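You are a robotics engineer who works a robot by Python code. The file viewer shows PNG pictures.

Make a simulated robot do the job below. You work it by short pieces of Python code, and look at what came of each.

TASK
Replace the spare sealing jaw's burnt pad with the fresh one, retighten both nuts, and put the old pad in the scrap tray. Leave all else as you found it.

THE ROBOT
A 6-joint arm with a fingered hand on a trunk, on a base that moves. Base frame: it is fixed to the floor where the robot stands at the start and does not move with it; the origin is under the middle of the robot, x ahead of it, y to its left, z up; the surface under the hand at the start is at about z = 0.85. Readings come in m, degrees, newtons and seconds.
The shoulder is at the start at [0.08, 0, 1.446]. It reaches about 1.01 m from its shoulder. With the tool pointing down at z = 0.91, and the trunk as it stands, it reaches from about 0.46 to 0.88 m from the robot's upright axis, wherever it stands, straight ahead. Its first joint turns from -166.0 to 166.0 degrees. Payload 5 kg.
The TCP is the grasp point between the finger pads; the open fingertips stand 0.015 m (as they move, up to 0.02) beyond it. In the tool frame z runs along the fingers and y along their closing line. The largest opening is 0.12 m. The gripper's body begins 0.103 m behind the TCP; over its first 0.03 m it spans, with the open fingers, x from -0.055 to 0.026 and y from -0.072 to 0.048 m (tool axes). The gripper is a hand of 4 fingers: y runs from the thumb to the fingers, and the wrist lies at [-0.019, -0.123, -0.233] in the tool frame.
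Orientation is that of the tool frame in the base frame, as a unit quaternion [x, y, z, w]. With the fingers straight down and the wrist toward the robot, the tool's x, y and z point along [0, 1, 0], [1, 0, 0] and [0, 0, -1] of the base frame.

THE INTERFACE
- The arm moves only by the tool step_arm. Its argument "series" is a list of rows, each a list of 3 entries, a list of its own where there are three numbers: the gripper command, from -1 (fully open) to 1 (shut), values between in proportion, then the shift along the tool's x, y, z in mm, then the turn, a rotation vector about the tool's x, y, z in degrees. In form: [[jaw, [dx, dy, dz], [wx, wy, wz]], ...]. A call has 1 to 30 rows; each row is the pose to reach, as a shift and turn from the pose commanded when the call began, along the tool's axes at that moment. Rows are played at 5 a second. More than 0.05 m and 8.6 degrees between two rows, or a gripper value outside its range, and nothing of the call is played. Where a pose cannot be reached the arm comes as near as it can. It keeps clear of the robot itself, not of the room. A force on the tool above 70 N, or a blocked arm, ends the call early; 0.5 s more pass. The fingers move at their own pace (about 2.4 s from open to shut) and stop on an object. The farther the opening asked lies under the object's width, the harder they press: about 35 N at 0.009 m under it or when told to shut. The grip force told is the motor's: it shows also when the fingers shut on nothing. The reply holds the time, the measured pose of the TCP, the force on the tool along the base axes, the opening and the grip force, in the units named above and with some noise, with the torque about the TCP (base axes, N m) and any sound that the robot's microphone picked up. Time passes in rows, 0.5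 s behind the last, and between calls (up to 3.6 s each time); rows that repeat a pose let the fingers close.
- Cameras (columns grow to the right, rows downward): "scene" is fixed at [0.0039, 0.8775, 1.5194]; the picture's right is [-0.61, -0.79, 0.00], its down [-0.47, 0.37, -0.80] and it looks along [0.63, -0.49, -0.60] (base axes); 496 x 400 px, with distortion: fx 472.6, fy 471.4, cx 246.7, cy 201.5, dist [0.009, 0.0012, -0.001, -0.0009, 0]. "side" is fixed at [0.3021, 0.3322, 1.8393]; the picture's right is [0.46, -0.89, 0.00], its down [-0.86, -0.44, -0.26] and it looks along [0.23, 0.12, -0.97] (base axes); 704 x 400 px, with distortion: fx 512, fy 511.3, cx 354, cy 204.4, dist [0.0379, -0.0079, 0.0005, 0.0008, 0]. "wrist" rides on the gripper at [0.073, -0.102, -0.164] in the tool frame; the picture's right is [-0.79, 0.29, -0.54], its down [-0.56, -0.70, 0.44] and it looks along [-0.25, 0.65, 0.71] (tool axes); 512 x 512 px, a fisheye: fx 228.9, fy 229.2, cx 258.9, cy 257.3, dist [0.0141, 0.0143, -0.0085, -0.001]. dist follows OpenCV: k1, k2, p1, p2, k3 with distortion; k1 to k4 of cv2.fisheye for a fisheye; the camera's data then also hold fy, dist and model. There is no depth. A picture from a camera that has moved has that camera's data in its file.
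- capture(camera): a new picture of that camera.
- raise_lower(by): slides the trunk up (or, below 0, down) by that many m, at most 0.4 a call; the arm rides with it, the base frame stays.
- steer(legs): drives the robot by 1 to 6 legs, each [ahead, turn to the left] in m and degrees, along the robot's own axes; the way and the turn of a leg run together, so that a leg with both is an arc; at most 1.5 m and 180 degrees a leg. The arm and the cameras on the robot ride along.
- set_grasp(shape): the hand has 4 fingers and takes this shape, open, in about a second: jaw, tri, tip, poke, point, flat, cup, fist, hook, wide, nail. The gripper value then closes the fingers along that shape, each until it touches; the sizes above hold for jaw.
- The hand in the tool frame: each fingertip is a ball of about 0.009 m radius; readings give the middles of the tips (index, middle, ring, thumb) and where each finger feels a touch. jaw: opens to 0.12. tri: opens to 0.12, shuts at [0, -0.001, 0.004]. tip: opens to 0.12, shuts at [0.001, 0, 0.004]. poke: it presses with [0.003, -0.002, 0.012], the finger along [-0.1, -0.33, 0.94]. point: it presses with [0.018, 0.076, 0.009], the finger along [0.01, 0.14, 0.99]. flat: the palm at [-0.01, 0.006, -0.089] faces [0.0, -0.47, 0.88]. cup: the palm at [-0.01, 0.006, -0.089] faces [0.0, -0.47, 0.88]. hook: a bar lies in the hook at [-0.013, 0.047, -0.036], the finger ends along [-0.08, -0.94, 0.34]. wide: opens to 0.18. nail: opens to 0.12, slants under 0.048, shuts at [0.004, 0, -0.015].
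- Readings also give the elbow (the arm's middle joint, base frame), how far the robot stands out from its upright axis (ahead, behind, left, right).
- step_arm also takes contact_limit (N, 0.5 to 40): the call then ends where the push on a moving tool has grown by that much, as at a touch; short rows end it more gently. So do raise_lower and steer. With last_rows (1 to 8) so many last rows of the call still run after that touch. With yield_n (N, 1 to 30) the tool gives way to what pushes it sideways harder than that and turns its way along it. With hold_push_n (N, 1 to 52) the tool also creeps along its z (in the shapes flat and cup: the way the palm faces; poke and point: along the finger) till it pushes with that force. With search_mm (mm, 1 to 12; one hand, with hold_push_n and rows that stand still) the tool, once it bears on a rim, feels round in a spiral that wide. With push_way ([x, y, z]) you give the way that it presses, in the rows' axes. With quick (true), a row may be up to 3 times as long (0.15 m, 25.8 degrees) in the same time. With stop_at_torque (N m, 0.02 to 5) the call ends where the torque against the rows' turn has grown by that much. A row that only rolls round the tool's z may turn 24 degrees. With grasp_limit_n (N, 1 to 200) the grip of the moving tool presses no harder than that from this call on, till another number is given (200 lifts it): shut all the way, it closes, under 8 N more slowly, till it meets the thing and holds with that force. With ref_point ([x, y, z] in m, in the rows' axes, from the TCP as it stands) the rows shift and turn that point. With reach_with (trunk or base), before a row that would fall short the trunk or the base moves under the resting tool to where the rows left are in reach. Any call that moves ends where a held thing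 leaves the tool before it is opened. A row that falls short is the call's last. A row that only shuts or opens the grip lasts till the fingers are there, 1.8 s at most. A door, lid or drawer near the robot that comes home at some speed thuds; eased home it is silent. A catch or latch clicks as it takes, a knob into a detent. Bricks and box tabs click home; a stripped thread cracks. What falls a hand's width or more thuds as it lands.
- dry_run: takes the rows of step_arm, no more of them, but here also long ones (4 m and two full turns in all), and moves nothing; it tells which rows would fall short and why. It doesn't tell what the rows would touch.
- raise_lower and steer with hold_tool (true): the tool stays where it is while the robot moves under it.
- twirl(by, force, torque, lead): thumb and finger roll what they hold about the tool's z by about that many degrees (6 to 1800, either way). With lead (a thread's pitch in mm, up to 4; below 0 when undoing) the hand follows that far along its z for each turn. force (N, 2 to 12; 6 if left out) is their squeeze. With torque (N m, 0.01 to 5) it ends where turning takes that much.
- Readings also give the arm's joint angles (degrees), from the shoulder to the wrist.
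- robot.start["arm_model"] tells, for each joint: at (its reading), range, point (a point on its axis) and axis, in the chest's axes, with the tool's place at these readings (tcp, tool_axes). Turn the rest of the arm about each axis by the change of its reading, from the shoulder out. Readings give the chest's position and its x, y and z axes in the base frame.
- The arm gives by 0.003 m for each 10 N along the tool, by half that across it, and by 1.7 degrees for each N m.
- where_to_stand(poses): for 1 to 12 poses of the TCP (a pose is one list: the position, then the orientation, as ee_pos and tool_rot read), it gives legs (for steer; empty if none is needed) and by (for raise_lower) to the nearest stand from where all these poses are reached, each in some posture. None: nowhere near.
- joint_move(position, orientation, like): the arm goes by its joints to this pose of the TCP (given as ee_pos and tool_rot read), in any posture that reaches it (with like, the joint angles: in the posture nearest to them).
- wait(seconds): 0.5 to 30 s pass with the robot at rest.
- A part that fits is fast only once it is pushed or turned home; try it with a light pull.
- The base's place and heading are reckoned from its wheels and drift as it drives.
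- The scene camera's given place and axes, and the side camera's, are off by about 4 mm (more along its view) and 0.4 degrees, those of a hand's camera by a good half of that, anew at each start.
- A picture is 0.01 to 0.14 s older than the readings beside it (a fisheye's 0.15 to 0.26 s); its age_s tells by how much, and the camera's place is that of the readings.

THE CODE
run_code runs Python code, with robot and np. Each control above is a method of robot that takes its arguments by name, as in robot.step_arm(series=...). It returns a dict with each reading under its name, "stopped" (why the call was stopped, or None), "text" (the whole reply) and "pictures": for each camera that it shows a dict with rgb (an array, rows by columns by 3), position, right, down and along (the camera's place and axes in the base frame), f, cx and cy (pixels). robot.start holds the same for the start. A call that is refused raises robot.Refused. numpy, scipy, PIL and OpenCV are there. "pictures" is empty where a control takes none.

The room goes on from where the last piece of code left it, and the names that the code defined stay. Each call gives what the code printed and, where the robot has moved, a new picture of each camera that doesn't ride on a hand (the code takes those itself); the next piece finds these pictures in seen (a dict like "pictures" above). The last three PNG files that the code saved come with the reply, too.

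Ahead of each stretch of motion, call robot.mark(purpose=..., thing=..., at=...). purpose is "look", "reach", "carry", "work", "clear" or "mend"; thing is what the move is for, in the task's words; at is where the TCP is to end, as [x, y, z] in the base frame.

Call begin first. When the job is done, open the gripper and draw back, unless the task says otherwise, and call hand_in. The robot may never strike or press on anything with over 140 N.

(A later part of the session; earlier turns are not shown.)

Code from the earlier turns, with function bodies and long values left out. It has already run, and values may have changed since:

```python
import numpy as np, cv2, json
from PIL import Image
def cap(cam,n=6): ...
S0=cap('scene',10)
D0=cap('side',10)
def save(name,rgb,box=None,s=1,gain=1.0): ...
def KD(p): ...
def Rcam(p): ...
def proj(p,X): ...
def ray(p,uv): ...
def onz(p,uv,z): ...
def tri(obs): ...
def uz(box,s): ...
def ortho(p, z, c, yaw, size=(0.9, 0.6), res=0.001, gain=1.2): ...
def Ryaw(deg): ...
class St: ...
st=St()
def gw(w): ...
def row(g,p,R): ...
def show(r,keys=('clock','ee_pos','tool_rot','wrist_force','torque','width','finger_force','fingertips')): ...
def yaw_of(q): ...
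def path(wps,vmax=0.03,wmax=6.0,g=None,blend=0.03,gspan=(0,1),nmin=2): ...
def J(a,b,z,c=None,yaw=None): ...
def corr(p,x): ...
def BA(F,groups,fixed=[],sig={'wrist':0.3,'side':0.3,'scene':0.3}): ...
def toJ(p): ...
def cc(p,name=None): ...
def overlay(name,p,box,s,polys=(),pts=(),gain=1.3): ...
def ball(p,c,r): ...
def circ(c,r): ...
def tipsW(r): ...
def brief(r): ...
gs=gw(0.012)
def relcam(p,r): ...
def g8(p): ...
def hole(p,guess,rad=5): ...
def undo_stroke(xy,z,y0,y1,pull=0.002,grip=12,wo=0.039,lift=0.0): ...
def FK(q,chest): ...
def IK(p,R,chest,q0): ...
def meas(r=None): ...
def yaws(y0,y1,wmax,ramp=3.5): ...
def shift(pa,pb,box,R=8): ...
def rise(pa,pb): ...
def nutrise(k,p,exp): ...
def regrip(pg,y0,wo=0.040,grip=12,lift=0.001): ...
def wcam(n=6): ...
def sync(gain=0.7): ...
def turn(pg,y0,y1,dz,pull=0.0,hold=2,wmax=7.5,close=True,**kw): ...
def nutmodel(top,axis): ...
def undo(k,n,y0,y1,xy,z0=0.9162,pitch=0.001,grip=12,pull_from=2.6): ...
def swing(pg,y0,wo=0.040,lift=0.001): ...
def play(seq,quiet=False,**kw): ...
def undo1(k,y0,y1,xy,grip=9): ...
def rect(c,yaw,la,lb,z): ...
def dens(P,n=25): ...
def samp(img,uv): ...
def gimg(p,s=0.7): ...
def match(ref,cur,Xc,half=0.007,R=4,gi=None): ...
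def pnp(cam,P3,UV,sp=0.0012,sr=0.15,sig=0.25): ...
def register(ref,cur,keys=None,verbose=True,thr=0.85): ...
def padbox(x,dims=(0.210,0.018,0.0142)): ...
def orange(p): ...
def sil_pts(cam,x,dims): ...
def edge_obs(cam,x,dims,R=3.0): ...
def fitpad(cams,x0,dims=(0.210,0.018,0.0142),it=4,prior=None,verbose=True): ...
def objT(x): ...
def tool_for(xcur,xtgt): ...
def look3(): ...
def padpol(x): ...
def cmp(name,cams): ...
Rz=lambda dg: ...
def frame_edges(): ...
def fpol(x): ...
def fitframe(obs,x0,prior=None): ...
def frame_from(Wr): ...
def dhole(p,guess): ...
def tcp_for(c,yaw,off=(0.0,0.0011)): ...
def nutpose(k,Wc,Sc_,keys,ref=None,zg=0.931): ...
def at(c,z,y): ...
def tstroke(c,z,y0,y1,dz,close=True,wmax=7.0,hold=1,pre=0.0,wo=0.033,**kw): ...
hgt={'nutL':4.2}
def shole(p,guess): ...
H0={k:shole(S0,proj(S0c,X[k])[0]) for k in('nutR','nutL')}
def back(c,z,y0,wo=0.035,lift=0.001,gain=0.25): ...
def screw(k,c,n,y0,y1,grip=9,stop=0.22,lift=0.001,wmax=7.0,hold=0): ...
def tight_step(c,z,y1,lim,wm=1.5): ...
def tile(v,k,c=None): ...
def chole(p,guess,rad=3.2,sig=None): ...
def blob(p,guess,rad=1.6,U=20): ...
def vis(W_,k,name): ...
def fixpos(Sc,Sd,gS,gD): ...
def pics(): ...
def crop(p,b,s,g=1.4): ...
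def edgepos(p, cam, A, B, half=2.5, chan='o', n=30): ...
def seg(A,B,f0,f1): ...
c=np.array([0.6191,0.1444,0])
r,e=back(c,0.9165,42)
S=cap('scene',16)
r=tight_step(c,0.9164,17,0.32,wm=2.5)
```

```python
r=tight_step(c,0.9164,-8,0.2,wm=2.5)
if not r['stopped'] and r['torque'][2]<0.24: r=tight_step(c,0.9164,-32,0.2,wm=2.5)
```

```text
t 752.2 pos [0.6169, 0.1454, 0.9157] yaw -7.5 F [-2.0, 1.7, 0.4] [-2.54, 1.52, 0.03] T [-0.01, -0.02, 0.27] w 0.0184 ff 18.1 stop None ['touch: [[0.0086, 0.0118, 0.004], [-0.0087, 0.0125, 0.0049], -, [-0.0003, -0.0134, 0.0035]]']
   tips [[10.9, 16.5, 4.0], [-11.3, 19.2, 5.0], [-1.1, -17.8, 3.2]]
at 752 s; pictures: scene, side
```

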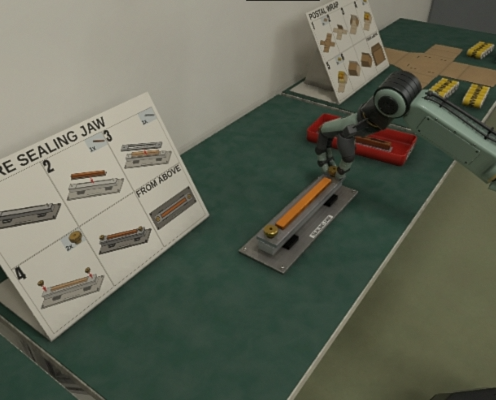

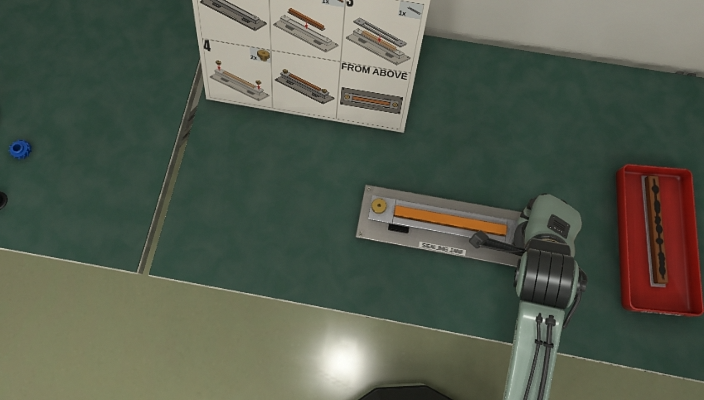

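```python
r=tight_step(c,0.9164,-16,0.15,wm=1.5)
```

```text
t 754.0 pos [0.6191, 0.1474, 0.9169] yaw -15.5 F [0.3, 5.5, 0.3] [0.47, 5.55, 0.18] T [0.02, -0.01, 0.14] w 0.0195 ff 18.2 stop None ['touch: [[0.006, 0.0103, 0.004], [-0.0097, 0.0131, 0.0039], -, [0.0019, -0.0111, 0.0034]]']
   tips [[10.5, 14.9, 4.0], [-12.1, 18.9, 4.0], [4.1, -18.7, 3.4]]
at 754 s; pictures: scene, side
```

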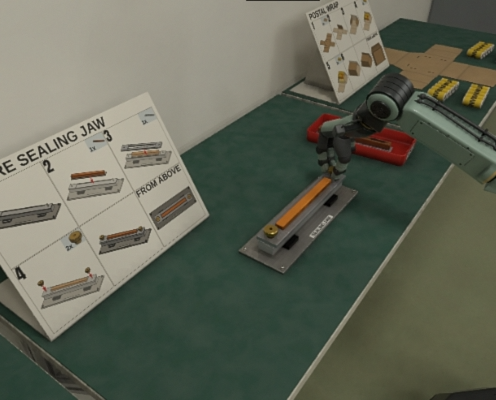

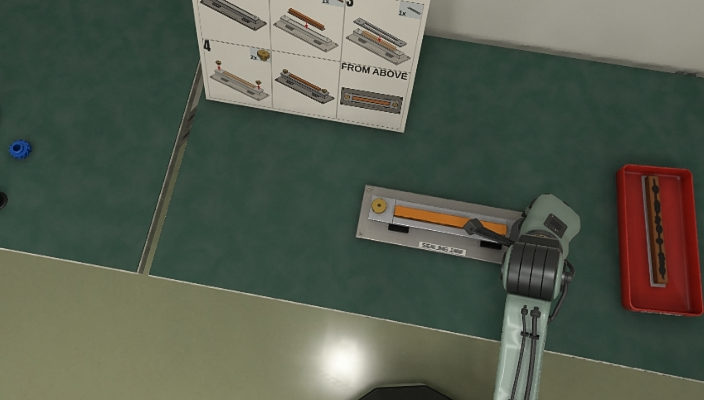

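```python
for p_,r_ in st.log:
    if r_['clock']<75 or 520<r_['clock']<575 or (130<r_['clock']<175):
        print(r_['clock'],r_['ee_pos'],'%.0f'%yaw_of(r_['tool_rot']),r_['width'],r_['finger_force'],r_['shape'],'T',r_['torque'],'F',r_['wrist_force'],(r_['stopped'] or '')[:70])
```

```text
2.6 [0.6177, 0.1447, 0.9547] 17 0.0543 9.6 tip T [0.03, 0.01, 0.01] F [0.2, 0.4, -0.2] 
5.7 [0.6195, 0.1427, 0.9168] 17 0.0256 5.7 tip T [0.02, -0.03, 0.0] F [1.1, 0.9, 1.3] 
50.6 [0.6199, 0.1427, 0.9163] -37 0.0396 5.3 tip T [0.03, 0.0, -0.02] F [-0.4, 0.5, -0.5] 
54.8 [0.6197, 0.143, 0.9165] 78 0.0253 19.9 tip T [0.13, -0.02, -0.03] F [1.9, 2.2, 2.0] 
61.4 [0.6229, 0.1251, 0.915] 9 0.0174 11.9 tip T [-0.18, -0.08, -0.19] F [6.9, -13.7, -1.8] stopped in row 16: the held thing left the tool; the commanded pose is
66.2 [0.6171, 0.1464, 0.9175] -41 0.0443 0.0 tip T [-0.03, 0.01, 0.0] F [-1.2, -0.8, 0.7] 
68.1 [0.6199, 0.1443, 0.9169] -36 0.0257 12.1 tip T [-0.02, 0.0, 0.01] F [-0.9, 0.5, 1.7] 
72.4 [0.6203, 0.143, 0.9174] 78 0.0234 12.1 tip T [0.02, -0.04, -0.03] F [-2.1, 0.2, -0.4] 
133.5 [0.6193, 0.1435, 0.9192] 80 0.0197 12.0 tip T [0.02, 0.03, -0.04] F [-1.3, -1.6, -2.8] 
139.2 [0.6195, 0.1441, 0.9176] -36 0.0249 11.6 tip T [-0.01, -0.01, -0.05] F [-0.7, -0.2, 0.7] 
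143.6 [0.6175, 0.1439, 0.9203] 80 0.0241 12.1 tip T [0.04, 0.02, -0.03] F [-2.9, -0.7, -1.6] 
147.4 [0.6192, 0.1444, 0.9191] -36 0.0407 0.1 tip T [-0.02, -0.01, -0.01] F [-0.3, -0.4, 0.0] 
152.7 [0.618, 0.1444, 0.9218] 80 0.0215 12.2 tip T [0.02, 0.03, -0.02] F [-1.5, -0.2, -4.9] 
157.4 [0.6184, 0.1448, 0.9197] -36 0.0399 0.0 tip T [0.01, -0.01, -0.01] F [-0.4, 0.0, -1.0] 
163.0 [0.6177, 0.1443, 0.9202] 80 0.0237 11.9 tip T [0.02, -0.02, -0.04] F [-4.5, -0.1, -2.1] 
167.8 [0.6198, 0.1444, 0.9203] -36 0.0427 0.1 tip T [-0.02, -0.04, 0.0] F [-0.2, 0.5, 0.5] 
173.2 [0.619, 0.1438, 0.9228] 80 0.0244 12.0 tip T [-0.04, -0.02, 0.02] F [-1.0, 0.2, 0.1] 
520.8 [0.5412, 0.4028, 0.9167] -42 0.0213 9.4 tri T [-0.13, -0.1, 0.14] F [1.1, 1.2, 2.6] 
524.7 [0.5411, 0.4003, 0.9162] 72 0.0361 0.2 tri T [0.0, 0.04, -0.04] F [0.4, 0.6, 0.2] 
529.2 [0.5397, 0.4021, 0.916] -10 0.0226 14.1 tri T [0.0, 0.02, 0.06] F [-3.3, 0.1, 0.9] 
532.5 [0.5402, 0.4025, 0.9162] 72 0.0365 0.1 tri T [0.01, 0.0, 0.04] F [-0.4, 0.6, 0.0] 
537.0 [0.5402, 0.4019, 0.9168] -10 0.0193 14.5 tri T [-0.02, 0.04, 0.07] F [0.4, 0.9, 0.6] 
540.3 [0.5407, 0.4013, 0.918] 72 0.0364 0.1 tri T [0.0, 0.01, -0.02] F [-0.3, 0.8, -0.3] 
545.8 [0.5402, 0.4032, 0.917] -4 0.0208 14.3 tri T [0.03, 0.0, 0.19] F [0.0, -0.2, 0.9] stopped in row 18: the torque grew by the amount asked; the commanded 
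548.6 [0.5395, 0.4015, 0.9145] 48 0.0354 0.1 tri T [0.04, 0.06, 0.02] F [0.2, -0.4, 0.2] 
550.2 [0.5399, 0.4013, 0.9146] 47 0.018 22.5 tri T [-0.03, 0.01, -0.05] F [-1.4, -0.3, 0.7] 
557.1 [0.5451, 0.4057, 0.9171] -6 0.0086 8.7 tri T [-0.05, -0.02, 0.07] F [13.4, 11.3, -0.3] 
558.6 [0.5398, 0.4023, 0.9245] -7 0.04 0.0 tri T [0.0, -0.01, 0.01] F [-0.9, 0.0, -0.4] 
560.9 [0.5414, 0.402, 0.916] 50 0.0366 0.0 tri T [0.01, 0.0, -0.01] F [-0.5, 0.2, -0.1] 
562.9 [0.5401, 0.4003, 0.9164] 50 0.02 16.3 tri T [0.02, -0.03, -0.02] F [-1.5, -1.0, -0.1] 
565.1 [0.54, 0.4011, 0.9153] 40 0.0193 15.9 tri T [-0.01, -0.06, 0.14] F [-3.0, 1.1, 0.5] 
567.3 [0.54, 0.4009, 0.9155] 30 0.0176 15.9 tri T [0.0, 0.04, 0.28] F [-1.2, -0.1, 0.1] 
569.5 [0.5388, 0.4041, 0.917] 20 0.0186 16.1 tri T [-0.02, -0.02, 0.16] F [-2.0, 3.2, -0.5] 
571.7 [0.5393, 0.4043, 0.9155] 10 0.0178 15.9 tri T [0.02, 0.06, 0.15] F [-3.2, 7.5, -0.3] 
574.5 [0.5399, 0.4055, 0.9155] 10 0.0391 0.0 tri T [0.02, 0.0, 0.02] F [0.6, -0.3, 0.0]
at 754 s; pictures: none, as the robot has not moved
```

```python
r,e=back(c,0.9165,36,gain=0.4); S=cap('scene',24); print(np.round(e*1000,1),nutrise('nutR',S,0.0),nutrise('nutL',S,0.0))
Wc=wcam(8); h=hole(Wc,(259,305),6); P=onz(Wc,h,0.9161); print(Wc['tp'],st.p,h,P,Wc['tR'].T@(P-Wc['tp'])*1000)
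print(blob(S,H0['nutR'])-blob(S0,H0['nutR']), blob(S,H0['nutL'])-blob(S0,H0['nutL']))
```

```text
[ 0.4  0.5 -0.3] (-0.2751118877838127, -0.013379905325960853) (-0.08637811470989071, -0.0014290778428695272)
[0.6187 0.1444 0.9162] [0.6185 0.144  0.9164] [258.8807 305.8814] [0.6195 0.1444 0.9161] [-0.3701  0.638   0.0689]
[-0.05  0.  ] [0.   0.05]
at 758 s; pictures: scene, side
```

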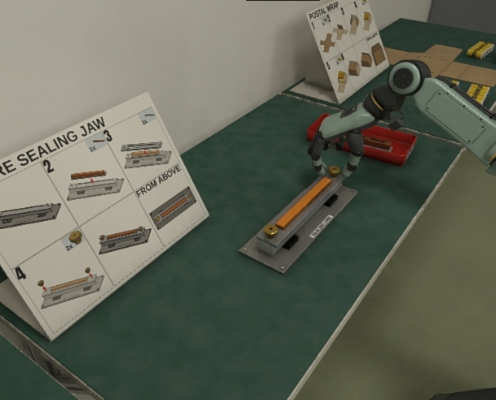

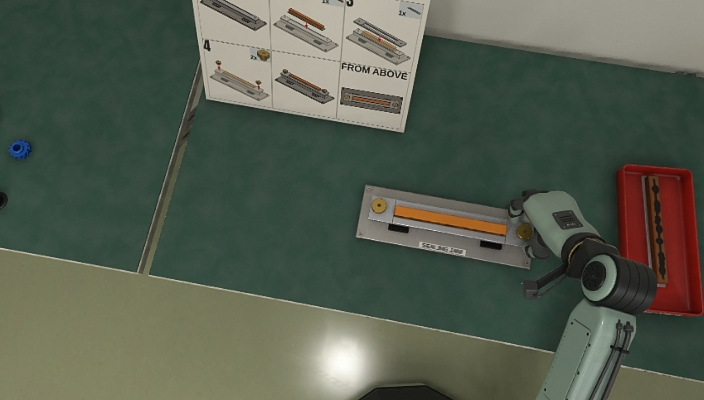

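```python
r=play([(gw(0.031),*at(c,0.9164,36)),(gs,*at(c,0.9164,36)),(gs,*at(c,0.9164,36))],quiet=True,grasp_limit_n=20); brief(r)
r=tight_step(c,0.9164,18,0.33,wm=2.0)
```

```text
t 760.0 pos [0.6192, 0.1437, 0.9163] yaw 35.8 F [0.7, 0.3, -0.1] [-0.14, -0.18, 0.17] T [0.02, -0.04, -0.07] w 0.0209 ff 19.6 stop None ['touch: [[0.008, 0.012, 0.0035], [-0.008, 0.0112, 0.0042], -, [-0.0002, -0.0134, 0.0032]]']
t 763.9 pos [0.6182, 0.1427, 0.9158] yaw 18.7 F [-0.3, -0.5, -0.7] [-0.75, 0.36, 0.08] T [0.05, -0.03, 0.28] w 0.0195 ff 20.0 stop None ['touch: [[0.008, 0.0118, 0.0041], [-0.0079, 0.0115, 0.0043], -, [0.0002, -0.0127, 0.0023]]']
   tips [[12.7, 16.3, 4.4], [-11.9, 16.2, 3.9], [-1.4, -20.5, 1.8]]
at 764 s; pictures: scene, side
```

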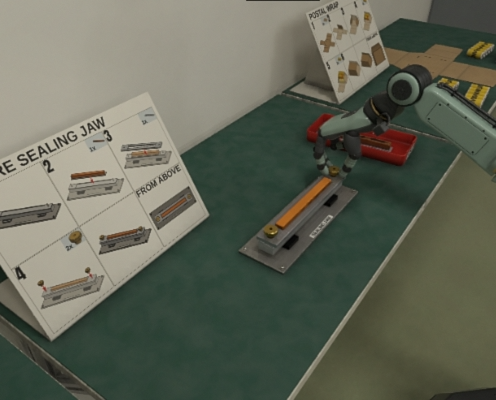

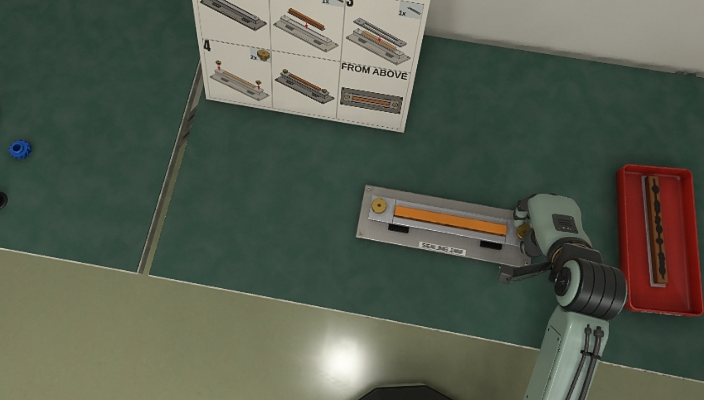

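```python
r=tight_step(c,0.9164,14,0.15,wm=1.5)
```

```text
t 765.3 pos [0.6184, 0.1454, 0.9161] yaw 14.1 F [0.1, 3.4, 1.0] [1.0, 2.39, -0.27] T [0.01, -0.01, 0.15] w 0.0182 ff 20.2 stop None ['touch: [[0.0064, 0.011, 0.004], [-0.0083, 0.0118, 0.0042], -, [0.0049, -0.0122, 0.0033]]']
   tips [[12.4, 15.3, 3.9], [-12.1, 16.8, 3.6], [5.6, -18.9, 2.6]]
at 765 s; pictures: scene, side
```

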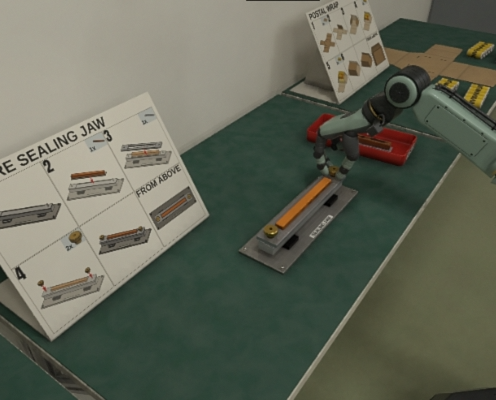

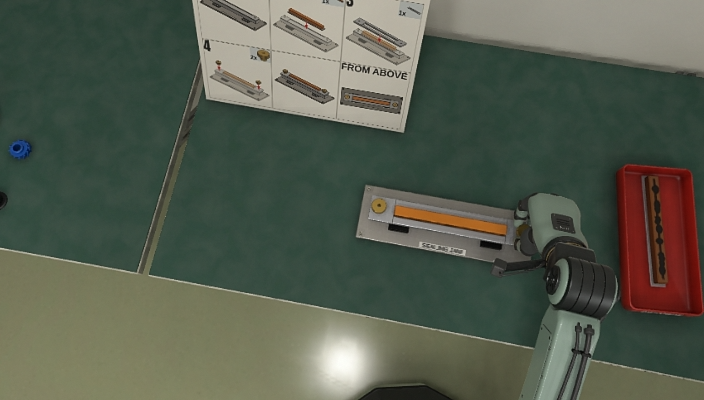

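```python
pE=np.array([0.585,0.09,1.05])
robot.mark(purpose="clear",thing="right nut",at=[float(x) for x in pE])
p=st.p.copy(); R=st.R
seq=[(gw(0.03),p,R),(gw(0.04),p,R),(gw(0.042),p+[0,0,0.002],R)]
sp,sg=st.p.copy(),st.g; st.p=p+np.array([0,0,0.002]); st.g=gw(0.042)
seq+=path([(p+[0,0,0.06],R),(pE,R)],vmax=0.025,g=gw(0.09),gspan=(0.35,1))
st.p,st.g=sp,sg
r=play(seq,quiet=True); brief(r)
SF=cap('scene',24); DF=cap('side',24); WF=wcam(8)
print('R',nutrise('nutR',SF,0.0),'L',nutrise('nutL',SF,0.0))
b=(230,150,370,280); bd=(345,165,545,285)
top=np.hstack([crop(S0,b,6),crop(SF,b,6)]); bot=np.hstack([crop(D0,bd,4.2),crop(DF,bd,4.2)])
Image.fromarray(np.vstack([top,bot[:,:top.shape[1]]])).save('m.png')
save('w.png',WF['rgb'],None,2,1.2)
```

```text
t 769.2 pos [0.5851, 0.0887, 1.0503] yaw 14.1 F [0.1, 0.5, 0.1]  T [0.0, -0.02, 0.0] w 0.0812 ff 0.0 stop None []
R (-0.26273065837357135, -0.04641352142546359) L (-0.08637811470989071, -0.0014290778428695272)
at 769 s; pictures: scene, side, m.png, w.png
```

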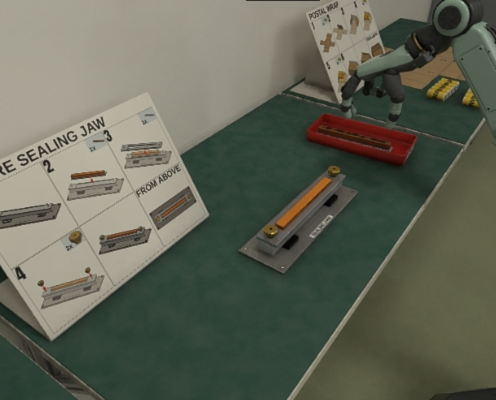

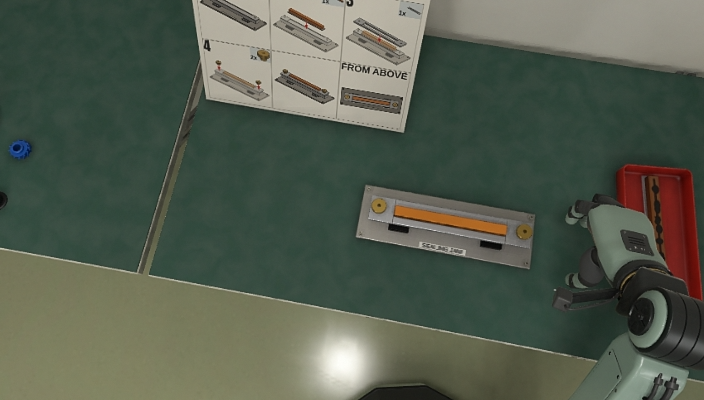

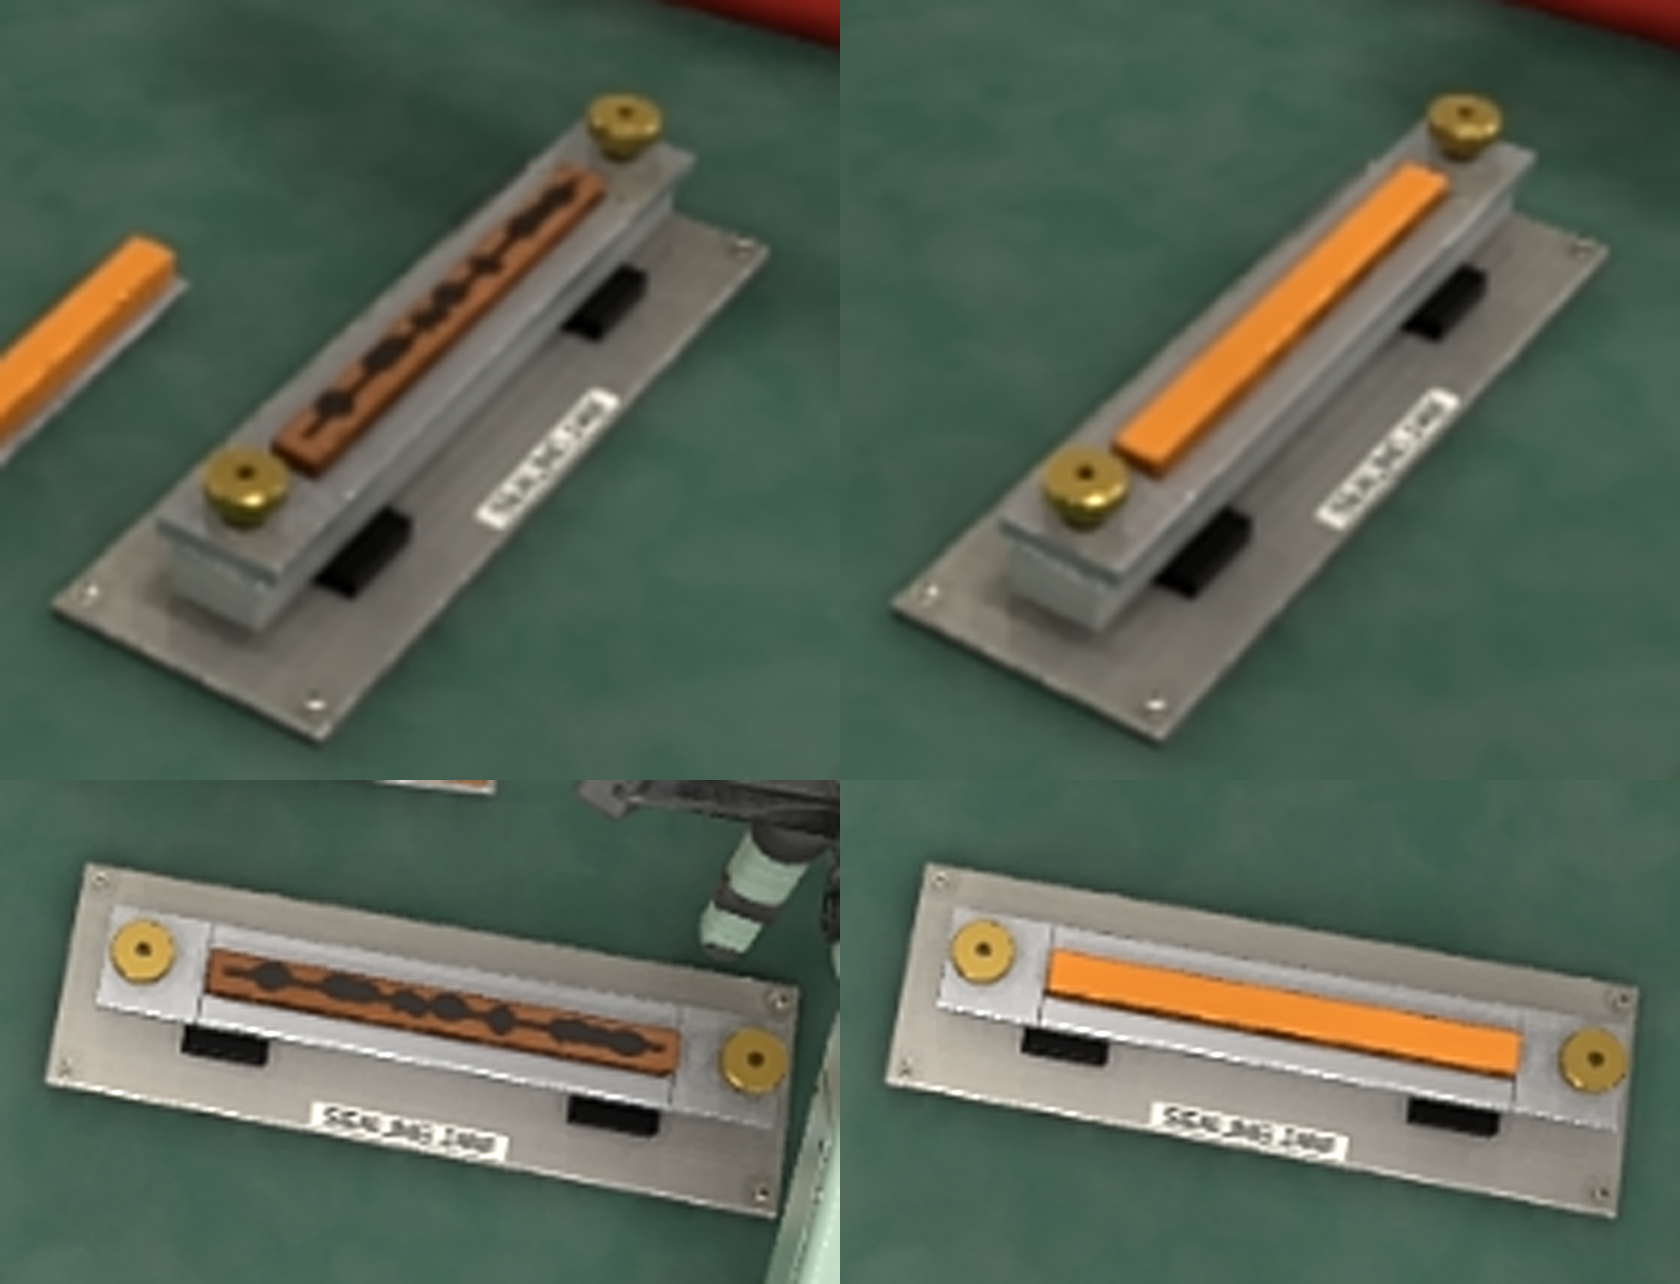

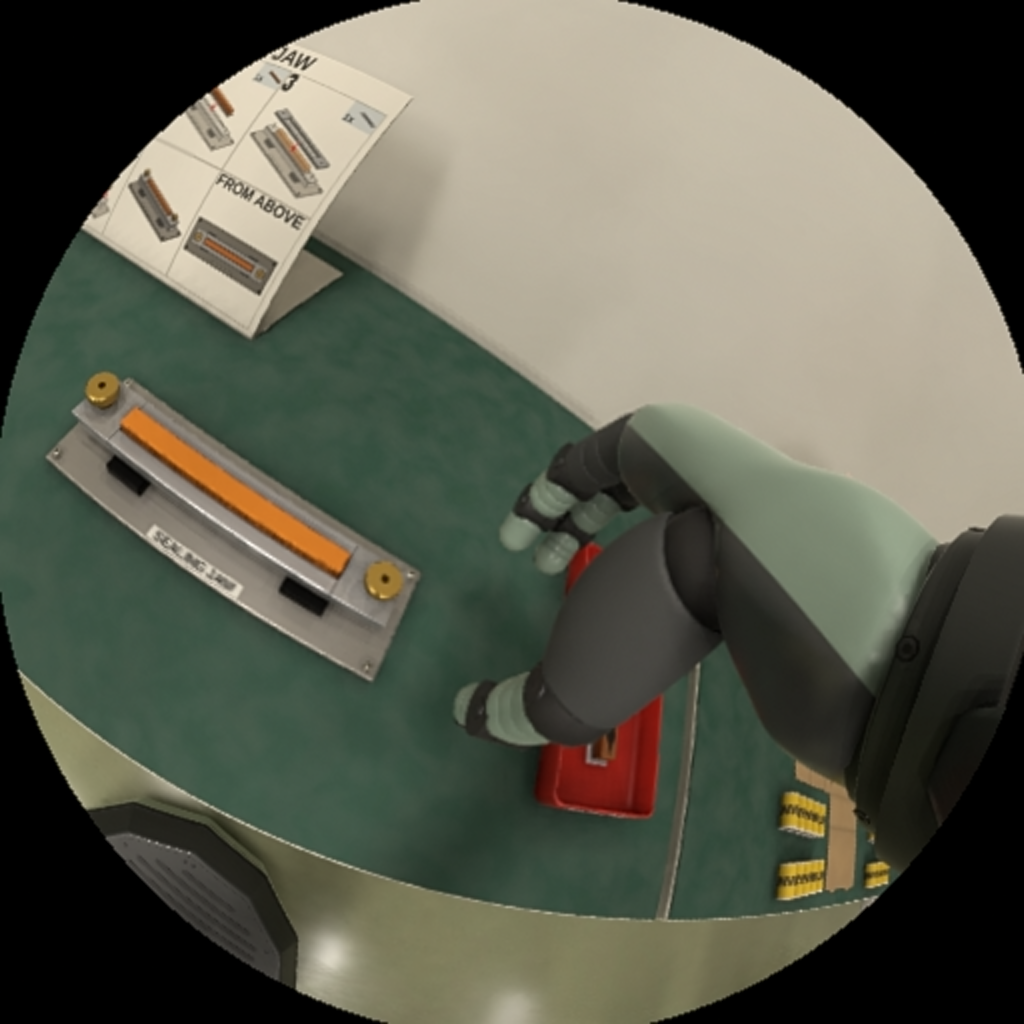

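```python
a=np.hstack([np.asarray(S0['rgb'],np.float32),SF['rgb'],np.abs(SF['rgb']-np.asarray(S0['rgb'],np.float32))*3])
b_=np.hstack([np.asarray(D0['rgb'],np.float32),DF['rgb']]); b_=np.pad(b_,((0,0),(0,a.shape[1]-b_.shape[1]),(0,0)))
Image.fromarray(np.clip(np.vstack([a,b_])*1.15,0,255).astype(np.uint8)).save('m.png')
```

```text
at 769 s; pictures: m.png
```

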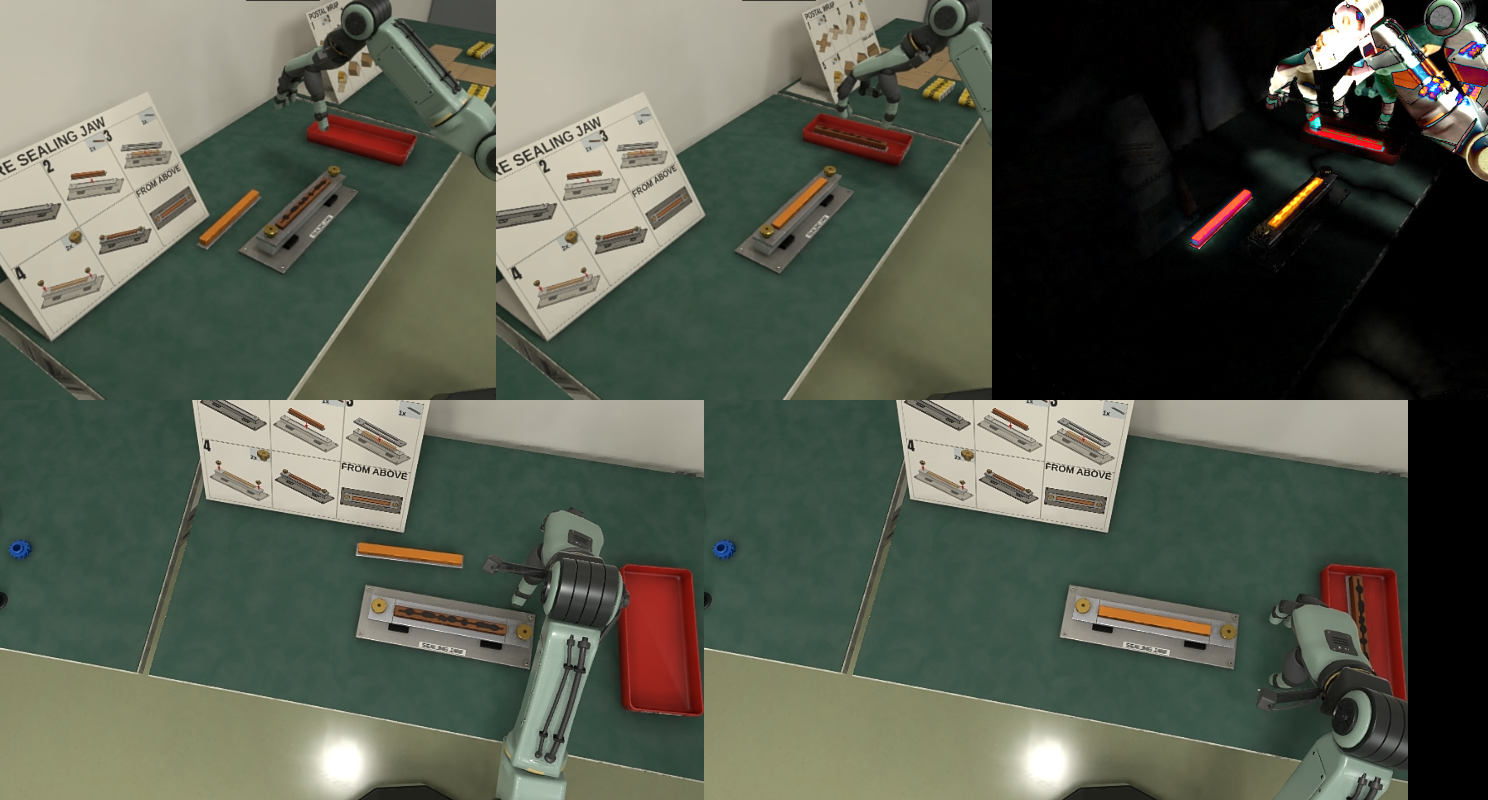

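Request:
hand_in()

```text
Handed in.
```

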